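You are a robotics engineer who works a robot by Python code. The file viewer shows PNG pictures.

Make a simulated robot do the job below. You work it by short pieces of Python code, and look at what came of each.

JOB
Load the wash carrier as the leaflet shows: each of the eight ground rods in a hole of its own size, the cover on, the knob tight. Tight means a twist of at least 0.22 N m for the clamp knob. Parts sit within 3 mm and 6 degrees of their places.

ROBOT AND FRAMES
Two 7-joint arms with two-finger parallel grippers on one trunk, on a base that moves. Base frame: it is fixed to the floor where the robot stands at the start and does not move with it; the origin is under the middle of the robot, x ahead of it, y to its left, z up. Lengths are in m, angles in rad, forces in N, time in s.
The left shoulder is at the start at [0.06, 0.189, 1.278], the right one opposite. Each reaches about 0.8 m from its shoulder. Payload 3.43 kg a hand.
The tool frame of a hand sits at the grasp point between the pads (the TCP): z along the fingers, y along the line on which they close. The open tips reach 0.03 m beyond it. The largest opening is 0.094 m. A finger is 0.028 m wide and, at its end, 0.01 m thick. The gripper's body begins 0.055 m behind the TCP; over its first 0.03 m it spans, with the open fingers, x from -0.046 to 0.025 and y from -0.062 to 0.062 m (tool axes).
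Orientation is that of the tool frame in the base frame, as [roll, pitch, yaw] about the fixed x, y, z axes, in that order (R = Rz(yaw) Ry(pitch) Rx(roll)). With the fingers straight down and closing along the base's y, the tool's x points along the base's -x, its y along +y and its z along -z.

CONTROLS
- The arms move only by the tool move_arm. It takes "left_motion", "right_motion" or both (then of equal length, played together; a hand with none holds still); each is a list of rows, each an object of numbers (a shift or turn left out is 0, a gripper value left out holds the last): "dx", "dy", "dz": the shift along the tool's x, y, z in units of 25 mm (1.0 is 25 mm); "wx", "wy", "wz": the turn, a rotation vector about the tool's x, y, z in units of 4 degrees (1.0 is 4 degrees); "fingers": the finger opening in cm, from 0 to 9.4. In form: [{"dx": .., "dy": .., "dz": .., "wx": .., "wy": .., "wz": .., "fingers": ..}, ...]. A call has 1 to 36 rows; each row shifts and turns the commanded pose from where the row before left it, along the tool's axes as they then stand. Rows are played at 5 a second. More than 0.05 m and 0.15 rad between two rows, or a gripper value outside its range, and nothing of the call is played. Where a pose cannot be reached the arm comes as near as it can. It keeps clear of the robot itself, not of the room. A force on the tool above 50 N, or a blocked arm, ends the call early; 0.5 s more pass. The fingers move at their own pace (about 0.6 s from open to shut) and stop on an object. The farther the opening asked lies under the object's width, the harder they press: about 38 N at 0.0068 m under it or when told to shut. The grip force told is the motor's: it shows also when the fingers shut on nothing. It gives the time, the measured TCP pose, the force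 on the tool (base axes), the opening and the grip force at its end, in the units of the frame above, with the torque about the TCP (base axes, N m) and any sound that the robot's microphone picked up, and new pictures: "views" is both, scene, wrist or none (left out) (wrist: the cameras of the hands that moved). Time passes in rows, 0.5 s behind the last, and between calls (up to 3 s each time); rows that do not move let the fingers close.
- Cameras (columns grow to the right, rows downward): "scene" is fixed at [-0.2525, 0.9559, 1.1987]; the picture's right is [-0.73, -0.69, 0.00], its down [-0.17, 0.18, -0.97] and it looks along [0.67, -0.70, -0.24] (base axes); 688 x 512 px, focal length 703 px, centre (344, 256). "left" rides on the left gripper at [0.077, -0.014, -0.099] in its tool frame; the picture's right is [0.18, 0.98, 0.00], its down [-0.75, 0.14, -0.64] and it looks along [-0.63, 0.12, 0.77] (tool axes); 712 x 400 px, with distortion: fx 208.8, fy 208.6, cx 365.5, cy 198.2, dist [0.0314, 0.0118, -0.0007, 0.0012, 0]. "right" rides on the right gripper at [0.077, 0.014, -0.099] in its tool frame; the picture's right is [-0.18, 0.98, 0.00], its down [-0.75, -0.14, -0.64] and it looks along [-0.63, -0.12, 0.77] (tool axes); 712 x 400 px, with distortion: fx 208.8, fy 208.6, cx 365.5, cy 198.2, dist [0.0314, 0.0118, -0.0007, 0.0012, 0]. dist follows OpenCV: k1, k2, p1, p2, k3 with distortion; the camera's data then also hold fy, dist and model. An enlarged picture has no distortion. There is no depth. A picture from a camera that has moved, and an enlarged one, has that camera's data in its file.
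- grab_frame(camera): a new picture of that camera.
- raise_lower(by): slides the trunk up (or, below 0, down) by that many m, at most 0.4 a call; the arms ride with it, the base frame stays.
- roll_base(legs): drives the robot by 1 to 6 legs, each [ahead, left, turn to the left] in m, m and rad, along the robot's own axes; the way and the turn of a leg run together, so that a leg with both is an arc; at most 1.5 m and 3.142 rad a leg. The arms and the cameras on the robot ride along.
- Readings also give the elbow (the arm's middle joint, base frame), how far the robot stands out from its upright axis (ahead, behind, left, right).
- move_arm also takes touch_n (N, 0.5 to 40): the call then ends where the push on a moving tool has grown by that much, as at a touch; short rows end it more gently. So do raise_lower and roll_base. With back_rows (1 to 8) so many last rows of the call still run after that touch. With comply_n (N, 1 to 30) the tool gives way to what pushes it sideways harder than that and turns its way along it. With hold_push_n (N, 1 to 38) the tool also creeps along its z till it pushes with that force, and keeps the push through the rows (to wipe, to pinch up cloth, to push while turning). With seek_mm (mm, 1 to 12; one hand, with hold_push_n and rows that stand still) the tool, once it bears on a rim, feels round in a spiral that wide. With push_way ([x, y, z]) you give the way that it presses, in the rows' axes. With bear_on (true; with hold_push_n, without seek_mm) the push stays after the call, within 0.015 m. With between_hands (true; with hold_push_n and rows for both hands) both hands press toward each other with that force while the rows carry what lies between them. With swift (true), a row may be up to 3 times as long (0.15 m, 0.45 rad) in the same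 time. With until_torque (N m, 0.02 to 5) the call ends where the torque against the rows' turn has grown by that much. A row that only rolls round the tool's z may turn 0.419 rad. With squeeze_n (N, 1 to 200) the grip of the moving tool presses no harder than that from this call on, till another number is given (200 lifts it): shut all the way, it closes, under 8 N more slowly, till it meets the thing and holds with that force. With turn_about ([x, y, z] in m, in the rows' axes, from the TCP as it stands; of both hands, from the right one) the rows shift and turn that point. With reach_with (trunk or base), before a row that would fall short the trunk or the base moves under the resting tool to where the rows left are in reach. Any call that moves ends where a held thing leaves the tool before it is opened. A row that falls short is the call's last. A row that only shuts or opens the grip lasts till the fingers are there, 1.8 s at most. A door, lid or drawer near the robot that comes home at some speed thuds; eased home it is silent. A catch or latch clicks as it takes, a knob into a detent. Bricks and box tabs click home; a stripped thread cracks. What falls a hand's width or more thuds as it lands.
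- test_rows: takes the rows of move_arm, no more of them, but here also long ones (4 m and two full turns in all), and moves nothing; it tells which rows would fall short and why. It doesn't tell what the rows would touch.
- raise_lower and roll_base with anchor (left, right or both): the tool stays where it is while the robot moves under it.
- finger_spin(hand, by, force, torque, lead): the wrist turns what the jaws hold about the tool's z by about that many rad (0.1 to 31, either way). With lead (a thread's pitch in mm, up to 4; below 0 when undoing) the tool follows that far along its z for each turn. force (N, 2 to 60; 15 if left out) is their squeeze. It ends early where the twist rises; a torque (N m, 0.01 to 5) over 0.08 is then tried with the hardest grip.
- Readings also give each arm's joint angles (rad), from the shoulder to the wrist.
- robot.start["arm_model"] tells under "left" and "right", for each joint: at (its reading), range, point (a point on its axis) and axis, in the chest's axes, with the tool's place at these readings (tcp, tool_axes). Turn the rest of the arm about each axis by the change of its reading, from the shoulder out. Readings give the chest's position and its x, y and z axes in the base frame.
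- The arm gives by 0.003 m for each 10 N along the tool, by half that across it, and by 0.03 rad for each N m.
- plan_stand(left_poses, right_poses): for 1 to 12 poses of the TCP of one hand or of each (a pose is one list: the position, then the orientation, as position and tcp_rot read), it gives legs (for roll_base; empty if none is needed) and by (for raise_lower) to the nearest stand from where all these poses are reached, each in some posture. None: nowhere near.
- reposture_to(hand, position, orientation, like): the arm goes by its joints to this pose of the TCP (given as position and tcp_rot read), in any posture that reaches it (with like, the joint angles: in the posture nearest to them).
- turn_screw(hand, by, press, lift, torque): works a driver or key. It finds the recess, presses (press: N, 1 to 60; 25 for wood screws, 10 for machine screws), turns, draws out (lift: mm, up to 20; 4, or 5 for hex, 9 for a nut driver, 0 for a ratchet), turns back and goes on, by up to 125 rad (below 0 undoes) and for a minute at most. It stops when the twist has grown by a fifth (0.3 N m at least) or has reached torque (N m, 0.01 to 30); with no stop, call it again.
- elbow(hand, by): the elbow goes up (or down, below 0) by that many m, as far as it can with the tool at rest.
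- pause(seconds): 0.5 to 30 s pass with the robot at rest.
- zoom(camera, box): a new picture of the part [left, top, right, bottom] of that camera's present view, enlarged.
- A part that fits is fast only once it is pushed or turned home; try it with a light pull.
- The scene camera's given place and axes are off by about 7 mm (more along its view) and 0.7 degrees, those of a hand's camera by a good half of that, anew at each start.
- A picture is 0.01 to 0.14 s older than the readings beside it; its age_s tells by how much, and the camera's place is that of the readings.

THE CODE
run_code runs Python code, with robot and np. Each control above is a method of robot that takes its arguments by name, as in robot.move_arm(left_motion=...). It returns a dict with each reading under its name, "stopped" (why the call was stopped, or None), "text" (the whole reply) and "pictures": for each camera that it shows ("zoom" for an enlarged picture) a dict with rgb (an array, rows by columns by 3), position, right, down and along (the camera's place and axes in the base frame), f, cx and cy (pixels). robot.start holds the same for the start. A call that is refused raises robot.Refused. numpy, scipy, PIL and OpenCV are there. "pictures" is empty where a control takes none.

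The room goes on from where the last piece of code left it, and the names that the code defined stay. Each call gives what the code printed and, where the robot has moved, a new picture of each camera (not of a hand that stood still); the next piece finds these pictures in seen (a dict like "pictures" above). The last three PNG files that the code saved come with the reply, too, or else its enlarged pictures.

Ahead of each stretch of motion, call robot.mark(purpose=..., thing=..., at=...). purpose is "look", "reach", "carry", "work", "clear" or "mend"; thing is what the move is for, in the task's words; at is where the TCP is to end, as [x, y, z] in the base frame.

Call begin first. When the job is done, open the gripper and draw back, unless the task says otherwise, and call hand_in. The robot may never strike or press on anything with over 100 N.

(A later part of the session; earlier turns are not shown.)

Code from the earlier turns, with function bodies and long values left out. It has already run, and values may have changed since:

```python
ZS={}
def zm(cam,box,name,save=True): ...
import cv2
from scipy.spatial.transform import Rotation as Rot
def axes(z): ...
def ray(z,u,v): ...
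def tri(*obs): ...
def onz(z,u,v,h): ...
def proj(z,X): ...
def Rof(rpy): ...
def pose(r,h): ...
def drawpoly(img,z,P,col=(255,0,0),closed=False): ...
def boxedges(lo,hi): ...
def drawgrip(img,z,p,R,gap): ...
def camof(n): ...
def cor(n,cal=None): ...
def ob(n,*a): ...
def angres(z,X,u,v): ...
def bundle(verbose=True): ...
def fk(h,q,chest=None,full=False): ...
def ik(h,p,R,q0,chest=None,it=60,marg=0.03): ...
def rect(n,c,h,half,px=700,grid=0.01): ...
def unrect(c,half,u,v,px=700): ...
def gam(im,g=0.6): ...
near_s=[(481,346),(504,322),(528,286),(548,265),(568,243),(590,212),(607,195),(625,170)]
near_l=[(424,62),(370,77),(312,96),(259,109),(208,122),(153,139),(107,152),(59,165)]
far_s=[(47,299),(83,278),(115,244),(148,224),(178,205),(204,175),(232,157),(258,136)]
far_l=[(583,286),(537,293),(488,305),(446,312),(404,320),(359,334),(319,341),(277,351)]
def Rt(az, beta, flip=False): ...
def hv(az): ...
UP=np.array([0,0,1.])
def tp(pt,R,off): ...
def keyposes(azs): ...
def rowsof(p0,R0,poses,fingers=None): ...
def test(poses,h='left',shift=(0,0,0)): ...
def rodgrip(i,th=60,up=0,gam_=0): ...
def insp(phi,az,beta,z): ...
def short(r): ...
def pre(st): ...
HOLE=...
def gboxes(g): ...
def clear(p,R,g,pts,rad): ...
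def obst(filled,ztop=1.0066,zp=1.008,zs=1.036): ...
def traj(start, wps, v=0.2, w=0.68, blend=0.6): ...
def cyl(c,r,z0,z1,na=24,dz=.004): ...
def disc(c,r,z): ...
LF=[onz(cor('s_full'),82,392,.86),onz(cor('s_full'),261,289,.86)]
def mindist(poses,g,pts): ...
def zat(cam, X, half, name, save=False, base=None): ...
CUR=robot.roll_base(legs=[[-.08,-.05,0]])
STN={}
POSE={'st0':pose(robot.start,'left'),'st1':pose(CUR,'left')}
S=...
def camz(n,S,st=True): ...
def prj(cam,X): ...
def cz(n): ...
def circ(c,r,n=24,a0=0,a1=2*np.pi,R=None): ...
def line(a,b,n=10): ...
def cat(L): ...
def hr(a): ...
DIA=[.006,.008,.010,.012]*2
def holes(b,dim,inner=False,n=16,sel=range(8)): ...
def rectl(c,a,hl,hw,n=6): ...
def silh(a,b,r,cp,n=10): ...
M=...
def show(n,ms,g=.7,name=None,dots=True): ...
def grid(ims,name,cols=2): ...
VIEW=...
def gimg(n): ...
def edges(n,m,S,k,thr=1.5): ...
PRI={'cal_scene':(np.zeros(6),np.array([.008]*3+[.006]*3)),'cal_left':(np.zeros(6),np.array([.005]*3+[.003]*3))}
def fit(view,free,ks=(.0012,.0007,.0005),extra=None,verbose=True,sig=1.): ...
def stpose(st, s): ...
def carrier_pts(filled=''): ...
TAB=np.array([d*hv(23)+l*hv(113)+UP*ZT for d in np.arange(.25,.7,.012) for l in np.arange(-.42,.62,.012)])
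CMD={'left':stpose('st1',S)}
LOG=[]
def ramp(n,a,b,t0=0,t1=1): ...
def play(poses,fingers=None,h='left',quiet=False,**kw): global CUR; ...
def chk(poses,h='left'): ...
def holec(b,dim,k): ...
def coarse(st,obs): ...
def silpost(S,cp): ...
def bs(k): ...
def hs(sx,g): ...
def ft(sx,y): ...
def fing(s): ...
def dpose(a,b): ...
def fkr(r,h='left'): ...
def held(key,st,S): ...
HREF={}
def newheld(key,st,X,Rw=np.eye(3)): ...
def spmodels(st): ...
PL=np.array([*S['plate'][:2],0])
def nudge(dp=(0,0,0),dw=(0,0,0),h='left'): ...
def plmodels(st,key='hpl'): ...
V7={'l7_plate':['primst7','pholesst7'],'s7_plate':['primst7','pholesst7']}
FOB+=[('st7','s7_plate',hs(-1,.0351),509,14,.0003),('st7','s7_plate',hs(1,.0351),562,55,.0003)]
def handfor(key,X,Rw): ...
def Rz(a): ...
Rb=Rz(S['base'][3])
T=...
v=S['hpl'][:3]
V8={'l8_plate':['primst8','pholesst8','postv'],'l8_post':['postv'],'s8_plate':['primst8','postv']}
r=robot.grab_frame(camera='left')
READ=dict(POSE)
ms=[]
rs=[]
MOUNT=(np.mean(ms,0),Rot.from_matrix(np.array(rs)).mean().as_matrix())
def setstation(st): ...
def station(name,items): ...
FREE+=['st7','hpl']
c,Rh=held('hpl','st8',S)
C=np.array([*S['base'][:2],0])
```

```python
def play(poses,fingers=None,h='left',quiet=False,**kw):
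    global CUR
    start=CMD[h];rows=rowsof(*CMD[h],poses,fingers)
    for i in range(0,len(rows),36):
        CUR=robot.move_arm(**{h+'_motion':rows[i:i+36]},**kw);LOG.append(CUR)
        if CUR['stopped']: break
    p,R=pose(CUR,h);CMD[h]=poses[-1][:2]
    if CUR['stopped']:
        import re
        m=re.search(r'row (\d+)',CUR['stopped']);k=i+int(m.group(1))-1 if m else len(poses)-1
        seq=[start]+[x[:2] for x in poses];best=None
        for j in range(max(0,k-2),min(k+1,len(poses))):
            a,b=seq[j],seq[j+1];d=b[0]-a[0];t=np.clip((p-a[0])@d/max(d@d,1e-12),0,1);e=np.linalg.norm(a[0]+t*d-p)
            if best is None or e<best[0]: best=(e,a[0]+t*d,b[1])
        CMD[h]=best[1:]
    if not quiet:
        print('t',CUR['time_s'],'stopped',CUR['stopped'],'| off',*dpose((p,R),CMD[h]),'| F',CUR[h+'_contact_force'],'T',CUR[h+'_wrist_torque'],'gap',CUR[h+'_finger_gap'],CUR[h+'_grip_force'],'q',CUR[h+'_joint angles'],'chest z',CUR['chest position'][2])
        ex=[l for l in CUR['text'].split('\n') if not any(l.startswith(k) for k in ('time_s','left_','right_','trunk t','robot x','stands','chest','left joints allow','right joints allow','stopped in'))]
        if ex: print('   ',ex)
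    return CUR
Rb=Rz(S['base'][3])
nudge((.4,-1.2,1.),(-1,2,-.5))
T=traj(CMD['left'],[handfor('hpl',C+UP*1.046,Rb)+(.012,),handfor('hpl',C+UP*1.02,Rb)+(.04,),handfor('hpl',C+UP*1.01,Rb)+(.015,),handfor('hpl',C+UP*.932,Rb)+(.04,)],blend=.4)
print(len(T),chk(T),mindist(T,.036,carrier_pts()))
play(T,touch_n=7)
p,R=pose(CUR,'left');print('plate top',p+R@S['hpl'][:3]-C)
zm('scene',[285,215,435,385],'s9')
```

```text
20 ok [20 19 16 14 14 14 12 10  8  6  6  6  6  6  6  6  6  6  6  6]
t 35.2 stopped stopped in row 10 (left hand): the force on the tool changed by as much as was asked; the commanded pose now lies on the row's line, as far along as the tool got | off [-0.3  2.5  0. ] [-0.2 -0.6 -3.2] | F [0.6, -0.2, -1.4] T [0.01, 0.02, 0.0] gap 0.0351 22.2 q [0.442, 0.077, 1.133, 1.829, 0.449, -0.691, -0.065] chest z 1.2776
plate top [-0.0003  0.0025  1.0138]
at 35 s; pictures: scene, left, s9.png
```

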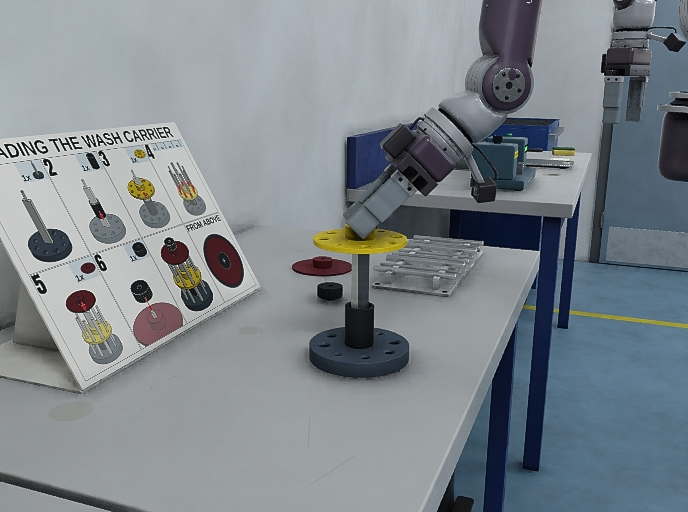

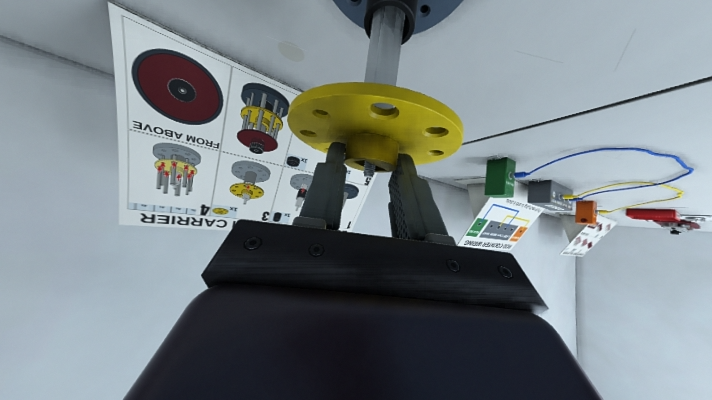

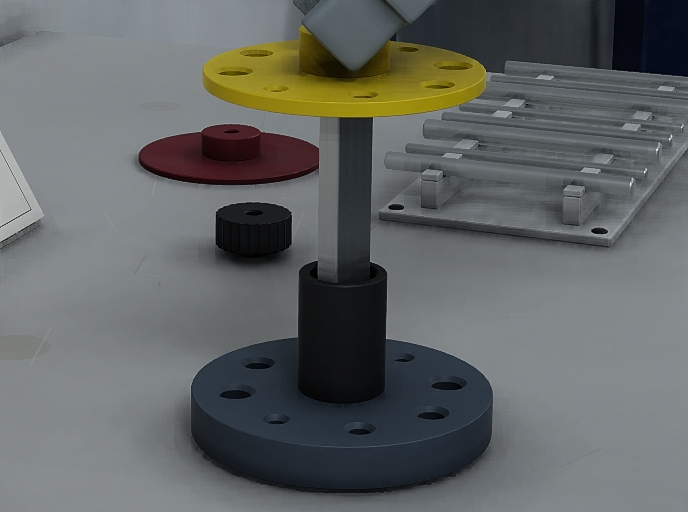

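```python
ns=station('st9',{'plate':(C+UP*1.01,125),'post':(C+UP*.95,90)})
zm('scene',[295,195,425,292],'s9_plate',False);plmodels('st9')
V9={'l9_plate':['primst9','pholesst9','postv'],'l9_post':['postv','brim','bholes'],'s9_plate':['primst9','pholesst9','postv']}
fit(V9,['st9'],ks=(.0015,.001,.0005),verbose=False);fit(V9,['st9','hpl'],ks=(.0005,))
c,Rh=held('hpl','st9',S);print('plate-post',c-C,Rot.from_matrix(Rb.T@Rh).as_rotvec(),dpose(stpose('st9',S),CMD['left']))
grid([show(n,V9[n]) for n in V9]+[show('s9',['brim','bholes'])],'a')
```

```text
st9 [ 0.0012 -0.0015 -0.0005 -0.0008 -0.0001  0.0003] +- [0.64 0.83 0.72 0.17 0.14 0.18]
hpl [ 0.0157 -0.      0.0333  0.0059  0.0061 -0.0018] +- [0.08 0.09 0.18 1.06 1.11 2.22]
l9_plate/primst9:52,0.4 l9_plate/pholesst9:98,0.3 l9_plate/postv:5,0.1 l9_post/postv:14,0.3 l9_post/brim:15,0.2 l9_post/bholes:24,0.5 s9_plate/primst9:54,0.3 s9_plate/pholesst9:113,0.2 s9_plate/postv:13,0.1
plate-post [0.0007 0.0012 1.0134] [ 0.0029  0.0039 -0.0016] (array([ 0.7,  1.3, -0.3]), array([-0.2, -0.1, -2.2]))
at 35 s; pictures: a.png
```

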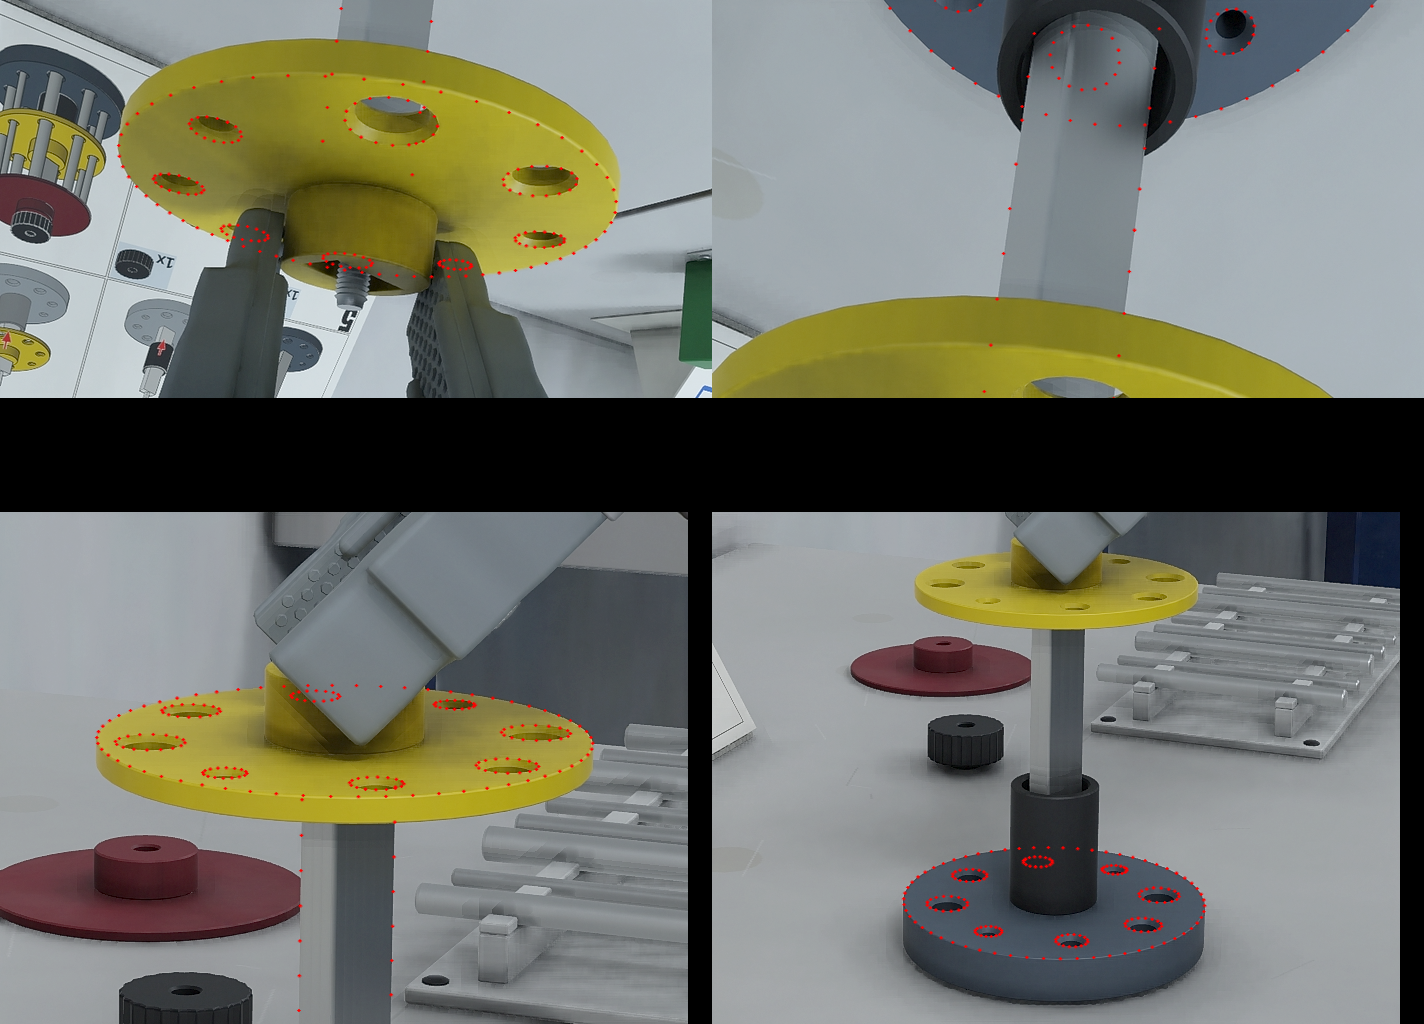

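```python
nudge((.6,1.1,0),(0,0,-1))
T=traj(CMD['left'],[handfor('hpl',C+UP*1.0135,Rb)+(.005,),handfor('hpl',C+UP*1.008,Rb)+(.01,),handfor('hpl',C+UP*.932,Rb)+(.04,)],blend=.4)
play(T,touch_n=9)
p,R=pose(CUR,'left');print('plate top',p+R@S['hpl'][:3]-C)
zm('scene',[285,215,435,385],'s10')
```

```text
t 39.6 stopped None | off [-0.4 -0.2  4.9] [-1.5  0.5 -1.9] | F [0.6, -0.4, 4.7] T [0.02, 0.0, -0.03] gap 0.0351 22.1 q [0.438, 0.354, 1.251, 1.585, 0.387, -0.833, 0.024] chest z 1.2778
plate top [-0.0004 -0.0003  0.9369]
at 40 s; pictures: scene, left, s10.png
```

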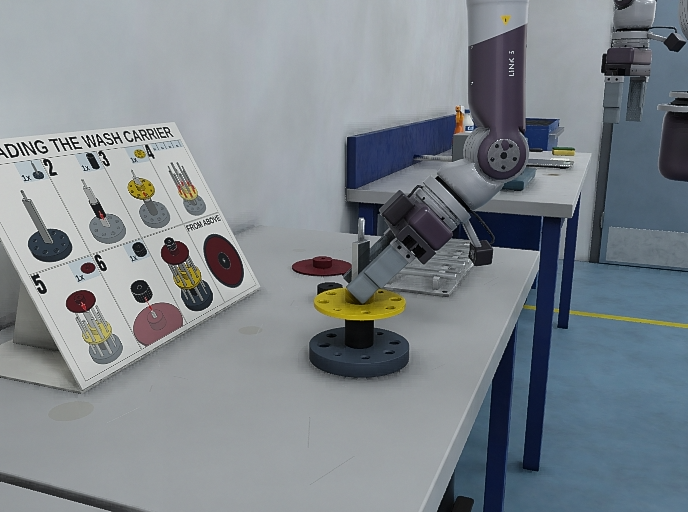

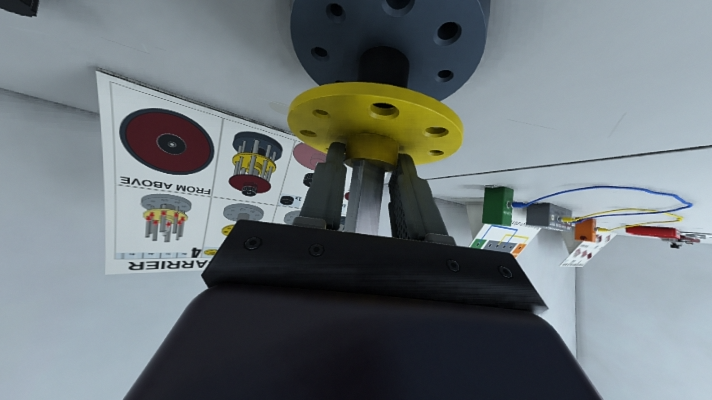

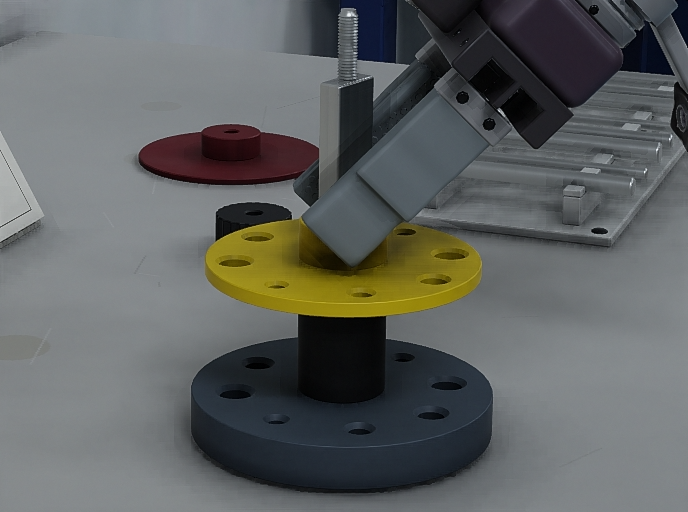

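```python
RD=[.010,.006,.012,.008,.006,.012,.008,.010]
for n in ['l0_r1','l0_r2','l_rods']: STN[n]='st0'
for i in range(8):
    A,_=tri((cz('s_rods'),*near_s[i]),(cz('l_rods'),*near_l[i]));B,_=tri((cz('s_rods'),*far_s[i]),(cz('l_rods'),*far_l[i]))
    m=(A+B)/2;S['rod%d'%i]=np.r_[m,np.radians(23)];print(i,A,B)
S['rlen']=np.array([.14])
def rodends(i,S): v=S['rod%d'%i];return v[:3]-S['rlen'][0]/2*hr(v[3]),v[:3]+S['rlen'][0]/2*hr(v[3])
def endcirc(c,d,r,n=16):
    a=np.cross(d,UP if abs(d[2])<.9 else [1.,0,0]);a/=np.linalg.norm(a);return circ(c,r,n,R=np.array([a,np.cross(d,a),d]).T)
for i in range(8):
    M['rs%d'%i]=lambda S,cp,i=i:silh(*rodends(i,S),RD[i]/2,cp,20)
    M['rn%d'%i]=lambda S,cp,i=i:endcirc(rodends(i,S)[0],hr(S['rod%d'%i][3]),RD[i]/2-.0008)
RS=['rs%d'%i for i in range(8)];RN=['rn%d'%i for i in range(8)]
VR={'s_rods':RS+RN,'l_rods':RS,'l1_rods':RS,'l0_r1':RS[:3],'l0_r2':RS[:5]}
def rodpri(s):
    V=np.array([s['rod%d'%i] for i in range(8)]);zb=V[:,2]-np.array(RD)/2;d=V[:,:2]@hv(23)[:2]
    return np.r_[(zb-zb.mean())/.0002,(V[:,3]-V[:,3].mean())/.003,(d-d.mean())/.001]
RK=['rod%d'%i for i in range(8)]
fit(VR,RK,extra=rodpri,ks=(.002,.001,.0007))
for i in range(8): v=S['rod%d'%i];print(i,'d %.4f l %.4f zb %.4f az %.2f'%(v[:3]@hv(23),v[:3]@hv(113),v[2]-RD[i]/2,np.degrees(v[3])))
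grid([show(n,VR[n]) for n in list(VR)[:4]],'a')
Sr=cz('s_rods');print('rack corner',tri((Sr,422,423),(cz('l0_r1'),379,106)),tri((Sr,65,381),(cz('l0_r2'),628,223)),'tooth',tri((Sr,378,350),(cz('l0_r1'),349,198)))
```

```text
0 [0.3743 0.0443 0.8863] [0.5022 0.0977 0.8859]
1 [0.3882 0.0119 0.8848] [0.5152 0.0649 0.8842]
2 [ 0.4031 -0.0217  0.8872] [0.5297 0.0316 0.887 ]
3 [ 0.4171 -0.0549  0.8855] [0.5414 0.0007 0.8864]
4 [ 0.4307 -0.0874  0.8847] [ 0.5549 -0.0316  0.8852]
5 [ 0.4455 -0.1218  0.8868] [ 0.5713 -0.0654  0.8877]
6 [ 0.4601 -0.1552  0.8847] [ 0.5837 -0.0967  0.8873]
7 [ 0.4726 -0.1856  0.8867] [ 0.5989 -0.131   0.8873]
rod0 [0.4374 0.0716 0.8867 0.4041] +- [0.2  0.15 0.13 2.08]
rod1 [0.4515 0.0387 0.8848 0.4033] +- [0.22 0.17 0.14 2.15]
rod2 [0.4655 0.0057 0.8877 0.4038] +- [0.21 0.17 0.13 2.15]
rod3 [ 0.4798 -0.0274  0.8856  0.4038] +- [0.25 0.22 0.16 2.46]
rod4 [ 0.4939 -0.0602  0.8847  0.4041] +- [0.27 0.24 0.16 2.59]
rod5 [ 0.5077 -0.0931  0.8878  0.4038] +- [0.27 0.3  0.15 2.88]
rod6 [ 0.522  -0.1262  0.8856  0.4035] +- [0.29 0.32 0.15 2.89]
rod7 [ 0.5359 -0.159   0.8867  0.4038] +- [0.3  0.33 0.17 2.87]
s_rods/rs0:39,0.2 s_rods/rs1:40,0.4 s_rods/rs2:38,0.1 s_rods/rs3:40,1.0 s_rods/rs4:37,0.5 s_rods/rs5:40,0.2 s_rods/rs6:40,0.3 s_rods/rs7:40,0.6 s_rods/rn0:16,0.4 s_rods/rn1:16,0.5 s_rods/rn2:15,0.2 s_rods/rn3:16,0.5 s_rods/rn4:16,0.6 s_rods/rn5:15,0.4 s_rods/rn6:16,0.6 s_rods/rn7:16,0.4 l_rods/rs0:38,0.7 l_rods/rs1:39,0.3 l_rods/rs2:39,0.3 l_rods/rs3:38,0.3 l_rods/rs4:38,0.2 l_rods/rs5:39,0.2 l_rods/rs6:38,0.2 l_rods/rs7:40,0.2 l1_rods/rs0:22,0.3 l1_rods/rs1:26,0.4 l1_rods/rs2:33,0.4 l1_rods/rs3:37,0.3 l1_rods/rs4:33,0.1 l1_rods/rs5:33,0.2 l1_rods/rs6:34,0.1 l1_rods/rs7:39,0.1 l0_r1/rs0:20,0.1 l0_r1/rs1:22,0.3 l0_r1/rs2:16,0.1 l0_r2/rs0:25,0.2 l0_r2/rs1:30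,0.2 l0_r2/rs2:30,0.2 l0_r2/rs3:30,0.2 l0_r2/rs4:20,0.4
0 d 0.4306 l -0.1050 zb 0.8817 az 23.15
1 d 0.4307 l -0.1408 zb 0.8818 az 23.11
2 d 0.4307 l -0.1766 zb 0.8817 az 23.14
3 d 0.4309 l -0.2127 zb 0.8816 az 23.14
4 d 0.4312 l -0.2484 zb 0.8817 az 23.15
5 d 0.4309 l -0.2840 zb 0.8818 az 23.14
6 d 0.4312 l -0.3202 zb 0.8816 az 23.12
7 d 0.4311 l -0.3558 zb 0.8817 az 23.13
rack corner (array([0.3766, 0.0687, 0.8666]), [0.0001, 0.0001]) (array([0.4809, 0.1131, 0.8666]), [0.0001, 0.0001]) tooth (array([0.3963, 0.0656, 0.8848]), [0.0001, 0.0001])
at 40 s; pictures: a.png
```

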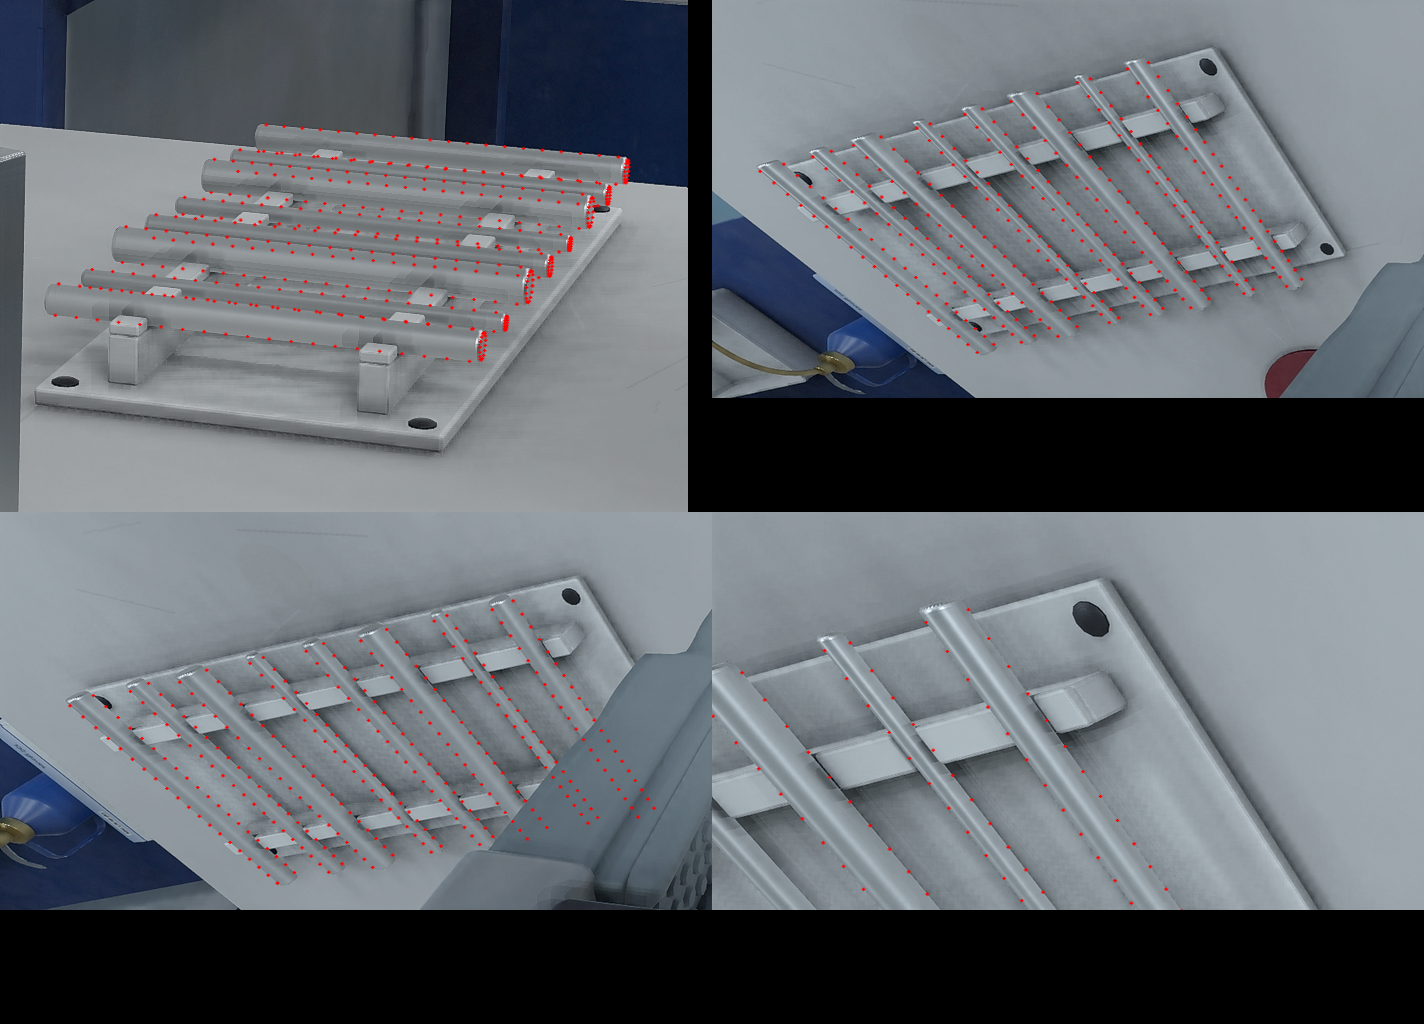

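```python
C=np.array([*S['base'][:2],0]);A0=np.degrees(S['base'][3])
for k,j in zip('dcbahgfe',range(8)): HOLE[k]=(A0+45*j,DIA[j])
BETA=32;ZTOP=1.0075
for e in (.019,.015):
  azs=list(range(60,181,10));print(e,azs)
  order='cdbeafhg'
  for j,k in enumerate(order):
    P,r=obst(order[:j],ZTOP,1.0088,1.037)
    print(k,[int(round(1000*clear(*insp(HOLE[k][0],az,BETA,ZTOP-e),HOLE[k][1]+.006,P,r))) for az in azs])
def rgrip(i,e=.019,up=0,back=0):
    a,b=rodends(i,S);az=np.degrees(S['rod%d'%i][3]);return tp(a+hv(az)*(e-back)+UP*up,Rt(az,90-BETA,True),[0,0,.03])
p,R=CMD['left']
for az in (80,140,150,160,170):
    print(az,[chk([(p-.06*hv(48)+UP*.05,R),rgrip(i,up=.1),rgrip(i),rgrip(i,up=.1),insp(ph,az,BETA,1.13),insp(ph,az,BETA,.985)]) for ph,i in ((96,1),(141,3),(186,7),(51,2))])
```

```text
0.019 [60, 70, 80, 90, 100, 110, 120, 130, 140, 150, 160, 170, 180]
c [13, 11, 8, 4, 1, 0, 0, 0, 2, 0, 0, 0, 0]
d [0, 0, 0, 0, 0, 0, 0, 0, 0, 0, 3, 7, 10]
b [17, 18, 18, 16, 13, 10, 6, 2, 1, 0, 0, 0, 0]
e [0, 0, 0, 0, 1, 5, 8, 11, 13, 12, 10, 10, 12]
a [6, 7, 9, 11, 10, 11, 12, 12, 10, 7, 3, 0, 0]
f [1, 4, 9, 12, 14, 16, 17, 16, 14, 11, 8, 7, 6]
h [7, 10, 12, 10, 9, 8, 8, 10, 12, 13, 13, 13, 13]
g [0, 0, 0, 3, 7, 10, 9, 8, 9, 10, 10, 9, 6]
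0.015 [60, 70, 80, 90, 100, 110, 120, 130, 140, 150, 160, 170, 180]
c [15, 13, 9, 5, 1, 0, 0, 0, 2, 0, 0, 0, 0]
d [0, 0, 0, 0, 0, 0, 0, 0, 0, 1, 5, 8, 12]
b [17, 18, 18, 16, 14, 10, 6, 3, 2, 0, 0, 0, 0]
e [0, 0, 0, 0, 2, 6, 10, 13, 13, 12, 10, 10, 12]
a [6, 7, 9, 11, 10, 11, 12, 13, 13, 10, 6, 3, 1]
f [3, 5, 9, 12, 14, 16, 17, 16, 14, 11, 8, 7, 7]
h [9, 12, 12, 10, 9, 8, 8, 10, 12, 13, 13, 13, 15]
g [0, 0, 2, 6, 9, 11, 9, 8, 9, 10, 10, 12, 9]
80 ['ok', 'ok', 'ok', 'ok']
140 ['ok', 'ok', 'ok', 'ok']
150 ['ok', 'ok', 'ok', 'ok']
160 ['ok', 'ok', 'row 5 (row 5: joint 5; short by 0.191 m and 0.541 rad', 'row 5 (row 5: joint 5; short by 0.152 m and 0.593 rad']
170 ['row 5 (row 5: joint 5; short by 0.166 m and 0.663 rad', 'row 5 (row 5: joint 5; short by 0.181 m and 0.628 rad', 'row 5, 6 (row 5: joint 5; short by 0.231 m and 0.646 rad', 'row 5 (row 5: joint 3, 5; short by 0.172 m and 0.663 rad']
at 40 s; pictures: scene
```

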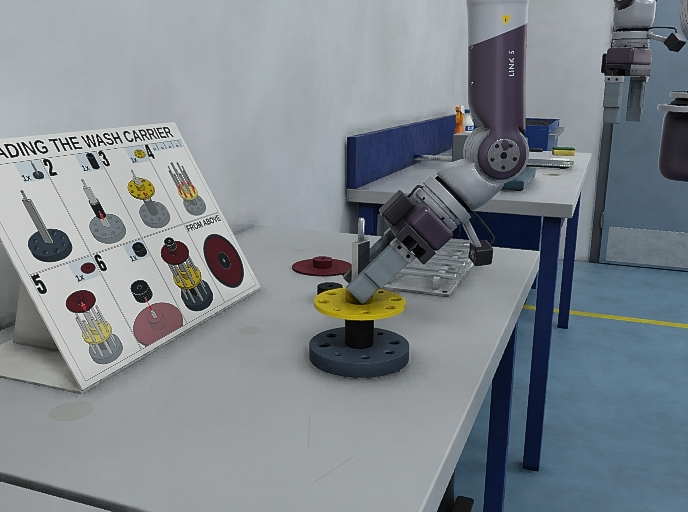

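```python
PLAN=[('d',1,155,.016),('c',3,72,.019),('e',2,130,.019),('b',0,85,.019),('f',7,120,.019),('a',5,120,.019),('g',6,110,.019),('h',4,90,.019)]
FILLED='';ONRACK=set(range(8))
def rodpts(a,b,r,n=36):
    d=(b-a)/np.linalg.norm(b-a);return np.vstack([endcirc(a+(b-a)*t,d,r,8)[0] for t in np.linspace(0,1,n)])
def world(skip=None):
    P=[TAB,obst(FILLED,ZTOP,1.0088,1.037)[0],disc(C,.062,.880),disc(C,.056,.936),cyl(C,.018,.88,.952),cyl([.493,.213],.018,.86,.882),disc([.632,.093],.056,.864),cyl([.632,.093],.018,.864,.879)]
    P+=[rodpts(*rodends(i,S),RD[i]/2) for i in ONRACK if i!=skip]
    P.append(np.array([d*hv(23.14)+l*hv(113.14)+UP*.866 for d in np.arange(.3665,.496,.006) for l in np.arange(-.388,-.078,.006)]))
    P.append(np.array([d*hv(23.14)+l*hv(113.14)+UP*z for d in (.386,.394,.468,.476) for l in np.arange(-.372,-.09,.002) for z in (.886,.878) if min(abs(l-S['rod%d'%i][:3]@hv(113.14))-RD[i]/2 for i in range(8))>.0005]))
    a,b=LF;n=np.cross(b-a,UP);n=-n/np.linalg.norm(n)*np.sign(-n@hv(23))
    P.append(np.array([a+(b-a)*t+n*h*.6+UP*h for t in np.linspace(0,1,30) for h in np.arange(0,.26,.015)]))
    return np.vstack(P)
p,R=CMD['left']
T1=[(p+UP*.003,R)]+traj((p+UP*.003,R),[(p-.065*hv(48)+UP*.05,R)],v=.12,blend=.4)
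print(mindist(T1,.056,world()))
k,i,az,e=PLAN[0]
T2=traj(T1[-1],[tp([.30,.19,1.03],Rt(105,25),[0,0,.03]),rgrip(i,e,.075,.02),rgrip(i,e,.03,.008)+(.08,)],v=.2)
f2=ramp(len(T2),5.6,RD[i]*100+1.2,0,.6)
print(len(T2),chk(T1+T2),mindist(T2,np.array(f2)/100,world()))
print(np.round([Rot.from_matrix(a[1].T@b[1]).magnitude() for a,b in zip(T2,T2[1:])],2))
```

```text
[ 3  6 13 18 29 37 41]
30 ok [ 42  47  52  61  74  89 105 119 130 138 144 147 142 136 124 113 105  98  90  81  74  70  68  65  59  49  36  25  19  17]
[0.07 0.11 0.13 0.13 0.13 0.13 0.13 0.12 0.12 0.13 0.13 0.13 0.13 0.13 0.13 0.13 0.13 0.13 0.13 0.13 0.13 0.13 0.13 0.11 0.07 0.03 0.   0.   0.  ]
at 40 s; pictures: scene
```

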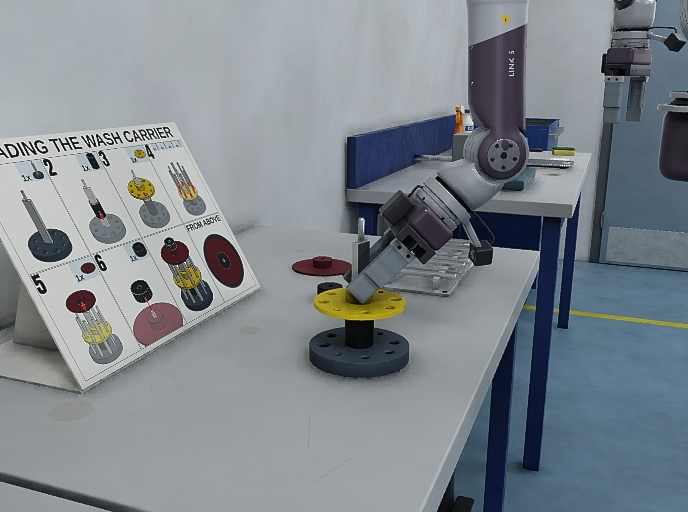

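```python
robot.mark(purpose='clear',thing='yellow plate',at=list(T1[-1][0]))
play(T1,[5.6]*len(T1))
# plate as it now lies, seen on the way out
ns=station('st10',{'plate':(C+UP*.92,110)})
zm('scene',[300,275,420,385],'s10_plate',False)
robot.mark(purpose='reach',thing='6 mm ground rod',at=list(rgrip(i,e)[0]))
play(T2,f2)
a,b=rodends(i,S)
ns=station('st11',{'rod':(a+.03*hv(23),90),'rack':(a+.05*hv(23),200)})
zm('scene',[385,215,505,305],'s11_rod',False)
V11={'l11_rod':RS[:4],'l11_rack':RS[:6]}
img=show('s11_rod',RN);drawgrip(img,cz('s11_rod'),*stpose('st11',S),f2[-1]/100)
grid([show(n,V11[n]) for n in V11]+[img],'a')
```

```text
t 41.5 stopped None | off [-1.1  0.8  0.2] [-0.6  1.5 -0.5] | F [-0.9, 0.1, 0.5] T [0.01, 0.0, 0.0] gap 0.0559 0.0 q [0.293, 0.086, 1.279, 1.911, 0.492, -0.904, 0.086] chest z 1.2776
t 48.4 stopped None | off [-0.7  2.3  0.6] [3.7 3.  2. ] | F [-0.8, 0.0, -0.3] T [0.01, 0.03, -0.03] gap 0.0185 0.0 q [-0.719, 0.602, 1.468, 0.85, 1.265, -0.93, 2.89] chest z 1.273
at 48 s; pictures: scene, left, a.png
```

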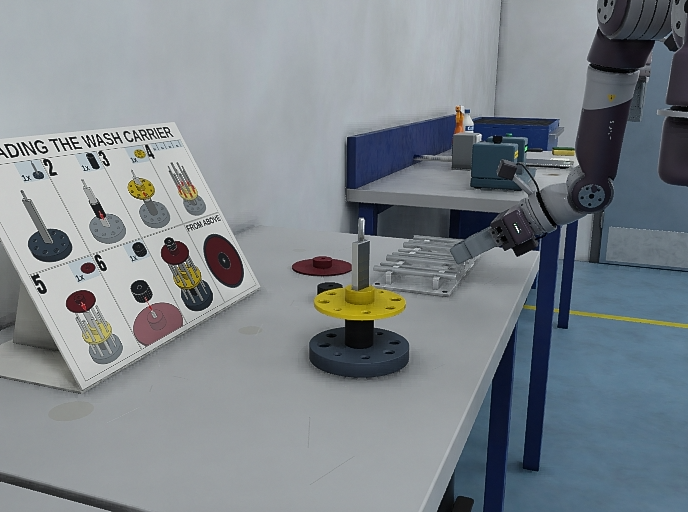

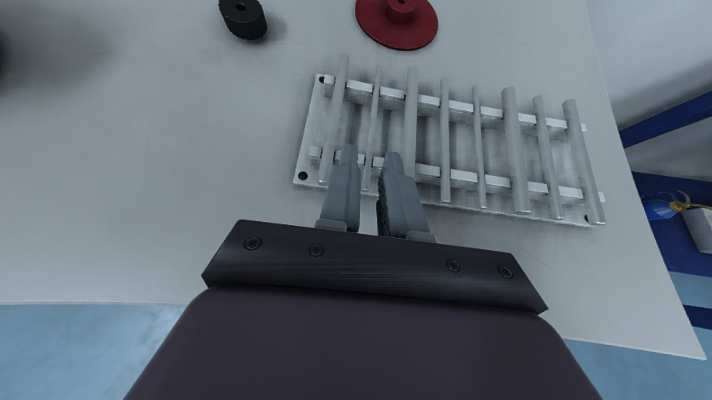

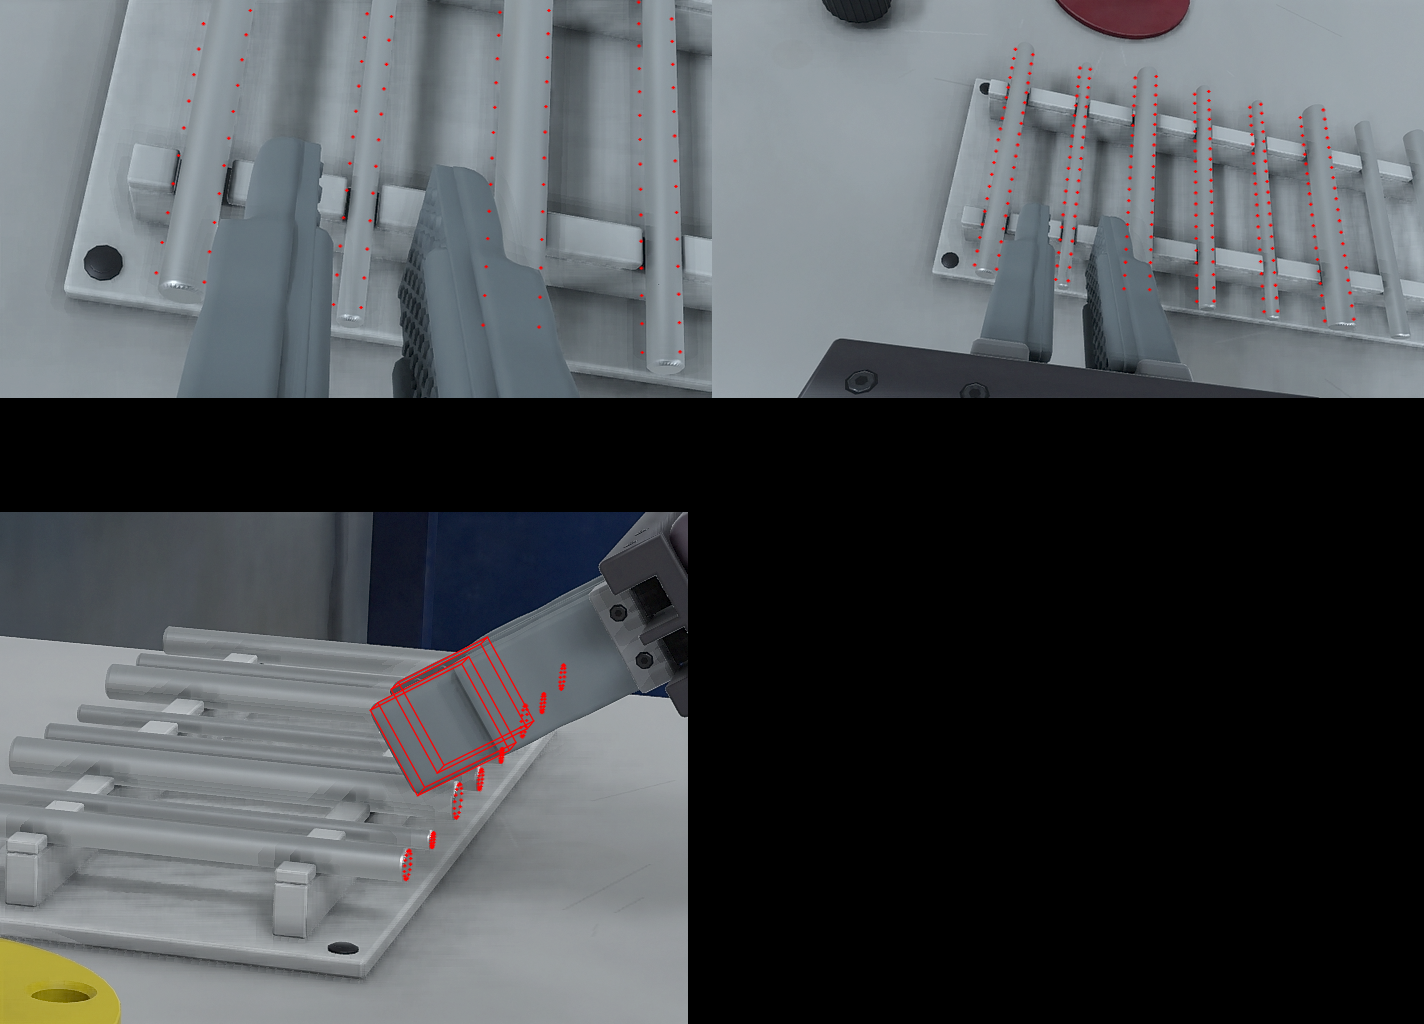

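```python
for nm,X,h in (('knob',[.493,.213,.875],60),('cover',[.632,.093,.87],60),('rack2',rodends(5,S)[0]+.06*hv(23),130)):
    zat('left',X,h,'l11_'+nm);STN['l11_'+nm]='st11'
S['k1']=np.array([.3766,.0687,.8666]);S['k2']=np.array([.4809,.1131,.8666]);S['k3']=np.array([.4926,-.2025,.8666]);S['kr']=np.array([.004])
for kk in ('k1','k2','k3'): M[kk]=lambda S,cp,kk=kk:circ(S[kk],S['kr'][0],16)
V11={'l11_rod':RS[:4]+RN[:4]+['k1'],'l11_rack':RS[:7]+['k1'],'l11_rack2':RS[3:]+RN[3:]}
FOB+=[('st11','s11_rod',hs(1,.018),618,101,.0003),('st11','s11_rod',hs(-1,.018),644,148,.0003)]
# the near finger is now the one at -y
FOB[-2:]=[('st11','s11_rod',lambda s:np.array([s['hscr'][0],-.009-s['hscr'][1],s['hscr'][2]]),618,101,.0003),('st11','s11_rod',lambda s:np.array([-s['hscr'][0],-.009-s['hscr'][1],s['hscr'][2]]),644,148,.0003)]
fit(V11,['st11'],ks=(.0015,.0007),verbose=False)
VR['s_rods']+=['k1','k2'];VR['l0_r1']+=['k1'];VR['l0_r2']+=['k2'];VR['l1_rods']+=['k1']
VR.update(V11)
fit(VR,RK+['st11','k1','k2','kr'],extra=lambda s:np.r_[rodpri(s),fing(s)],ks=(.0007,.0005));print(fing(S)[-4:])
print('hand',dpose(stpose('st11',S),CMD['left']))
S['pl2']=np.r_[S['base'][:2],.9355,S['base'][3]]
M['qrim']=lambda S,cp:circ(S['pl2'][:3],S['pdim'][0],60);M['qholes']=lambda S,cp:holes(S['pl2'],S['pdim'])
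V10={'l10_plate':['qrim','qholes','brim','bholes','postv'],'s10_plate':['qrim','qholes','brim','bholes']}
fit(V10,['st10','pl2'],ks=(.0015,.0007,.0005));print(S['pl2']-S['base'])
grid([show(n,V11[n]) for n in V11]+[show(n,V10[n]) for n in V10],'a');grid([gam(ZS['l11_knob']['rgb']),gam(ZS['l11_cover']['rgb'])],'b')
```

```text
rod0 [0.4373 0.0716 0.8867 0.4041] +- [0.14 0.11 0.11 1.66]
rod1 [0.4515 0.0386 0.8847 0.4036] +- [0.16 0.12 0.11 1.74]
rod2 [0.4655 0.0057 0.8877 0.4038] +- [0.2  0.14 0.11 1.85]
rod3 [ 0.4797 -0.0274  0.8856  0.4039] +- [0.16 0.14 0.14 1.59]
rod4 [ 0.4939 -0.0602  0.8847  0.404 ] +- [0.21 0.18 0.14 1.9 ]
rod5 [ 0.5077 -0.0931  0.8877  0.4042] +- [0.21 0.2  0.14 2.11]
rod6 [ 0.5221 -0.1263  0.8856  0.4038] +- [0.22 0.24 0.15 2.17]
rod7 [ 0.536  -0.1592  0.8867  0.4039] +- [0.25 0.29 0.16 2.32]
st11 [ 0.0006 -0.0022  0.0003 -0.0006 -0.0005  0.0002] +- [0.75 0.63 0.61 0.17 0.15 0.15]
k1 [0.3768 0.0684 0.8663] +- [0.15 0.15 0.21]
k2 [0.4812 0.113  0.8663] +- [0.37 0.35 0.37]
kr [0.0044] +- [0.07]
s_rods/rs0:40,0.2 s_rods/rs1:40,0.4 s_rods/rs2:39,0.1 s_rods/rs3:40,1.0 s_rods/rs4:37,0.5 s_rods/rs5:40,0.2 s_rods/rs6:40,0.3 s_rods/rs7:40,0.5 s_rods/rn0:15,0.2 s_rods/rn1:16,0.4 s_rods/rn2:15,0.3 s_rods/rn3:16,0.6 s_rods/rn4:15,0.6 s_rods/rn5:16,0.4 s_rods/rn6:16,0.5 s_rods/rn7:16,0.4 s_rods/k1:16,0.9 s_rods/k2:16,0.8 l_rods/rs0:38,0.7 l_rods/rs1:39,0.2 l_rods/rs2:39,0.3 l_rods/rs3:38,0.3 l_rods/rs4:39,0.2 l_rods/rs5:40,0.2 l_rods/rs6:38,0.2 l_rods/rs7:40,0.2 l_rods/k1:16,0.3 l1_rods/rs0:22,0.3 l1_rods/rs1:26,0.3 l1_rods/rs2:33,0.3 l1_rods/rs3:37,0.3 l1_rods/rs4:33,0.1 l1_rods/rs5:33,0.2 l1_rods/rs6:34,0.2 l1_rods/rs7:39,0.3 l1_rods/k1:16,0.3 l0_r1/rs0:20,0.1 l0_r1/rs1:22,0.3 l0_r1/rs2:16,0.1 l0_r1/k1:16,0.6 l0_r2/rs0:25,0.2 l0_r2/rs1:30,0.2 l0_r2/rs2:30,0.2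 l0_r2/rs3:30,0.1 l0_r2/rs4:20,0.3 l0_r2/k2:16,0.2 l11_rod/rs0:20,0.4 l11_rod/rs1:20,0.1 l11_rod/rs2:18,0.3 l11_rod/rs3:26,0.2 l11_rod/rn0:13,0.3 l11_rod/rn1:10,0.5 l11_rod/rn2:2,1.2 l11_rod/rn3:12,0.4 l11_rod/k1:16,0.3 l11_rack/rs0:35,0.2 l11_rack/rs1:39,0.5 l11_rack/rs2:35,0.2 l11_rack/rs3:38,0.3 l11_rack/rs4:40,0.3 l11_rack/rs5:38,0.2 l11_rack/rs6:38,0.1 l11_rack/k1:16,0.1 l11_rack2/rs3:36,0.2 l11_rack2/rs4:39,0.1 l11_rack2/rs5:36,0.2 l11_rack2/rs6:39,0.1 l11_rack2/rs7:38,0.2 l11_rack2/rn3:15,0.6 l11_rack2/rn4:14,0.6 l11_rack2/rn5:13,0.6 l11_rack2/rn6:16,0.5 l11_rack2/rn7:15,0.2
[-0.2899  0.1512 -0.327   0.4431]
hand (array([-0.1,  3.2,  0.1]), array([4. , 3.1, 2. ]))
st10 [ 0.0008 -0.0013 -0.0009  0.0002 -0.0008  0.0014] +- [0.75 0.82 0.74 0.21 0.22 0.25]
pl2 [0.2977 0.3565 0.9354 1.6886] +- [0.11 0.11 0.06 2.16]
l10_plate/qrim:55,0.5 l10_plate/qholes:116,0.2 l10_plate/brim:24,0.3 l10_plate/bholes:65,0.2 l10_plate/postv:9,0.1 s10_plate/qrim:59,0.4 s10_plate/qholes:117,0.1 s10_plate/brim:54,0.4 s10_plate/bholes:100,0.3
[ 0.0003  0.0002  0.0558 -0.0002]
at 48 s; pictures: a.png, b.png
```

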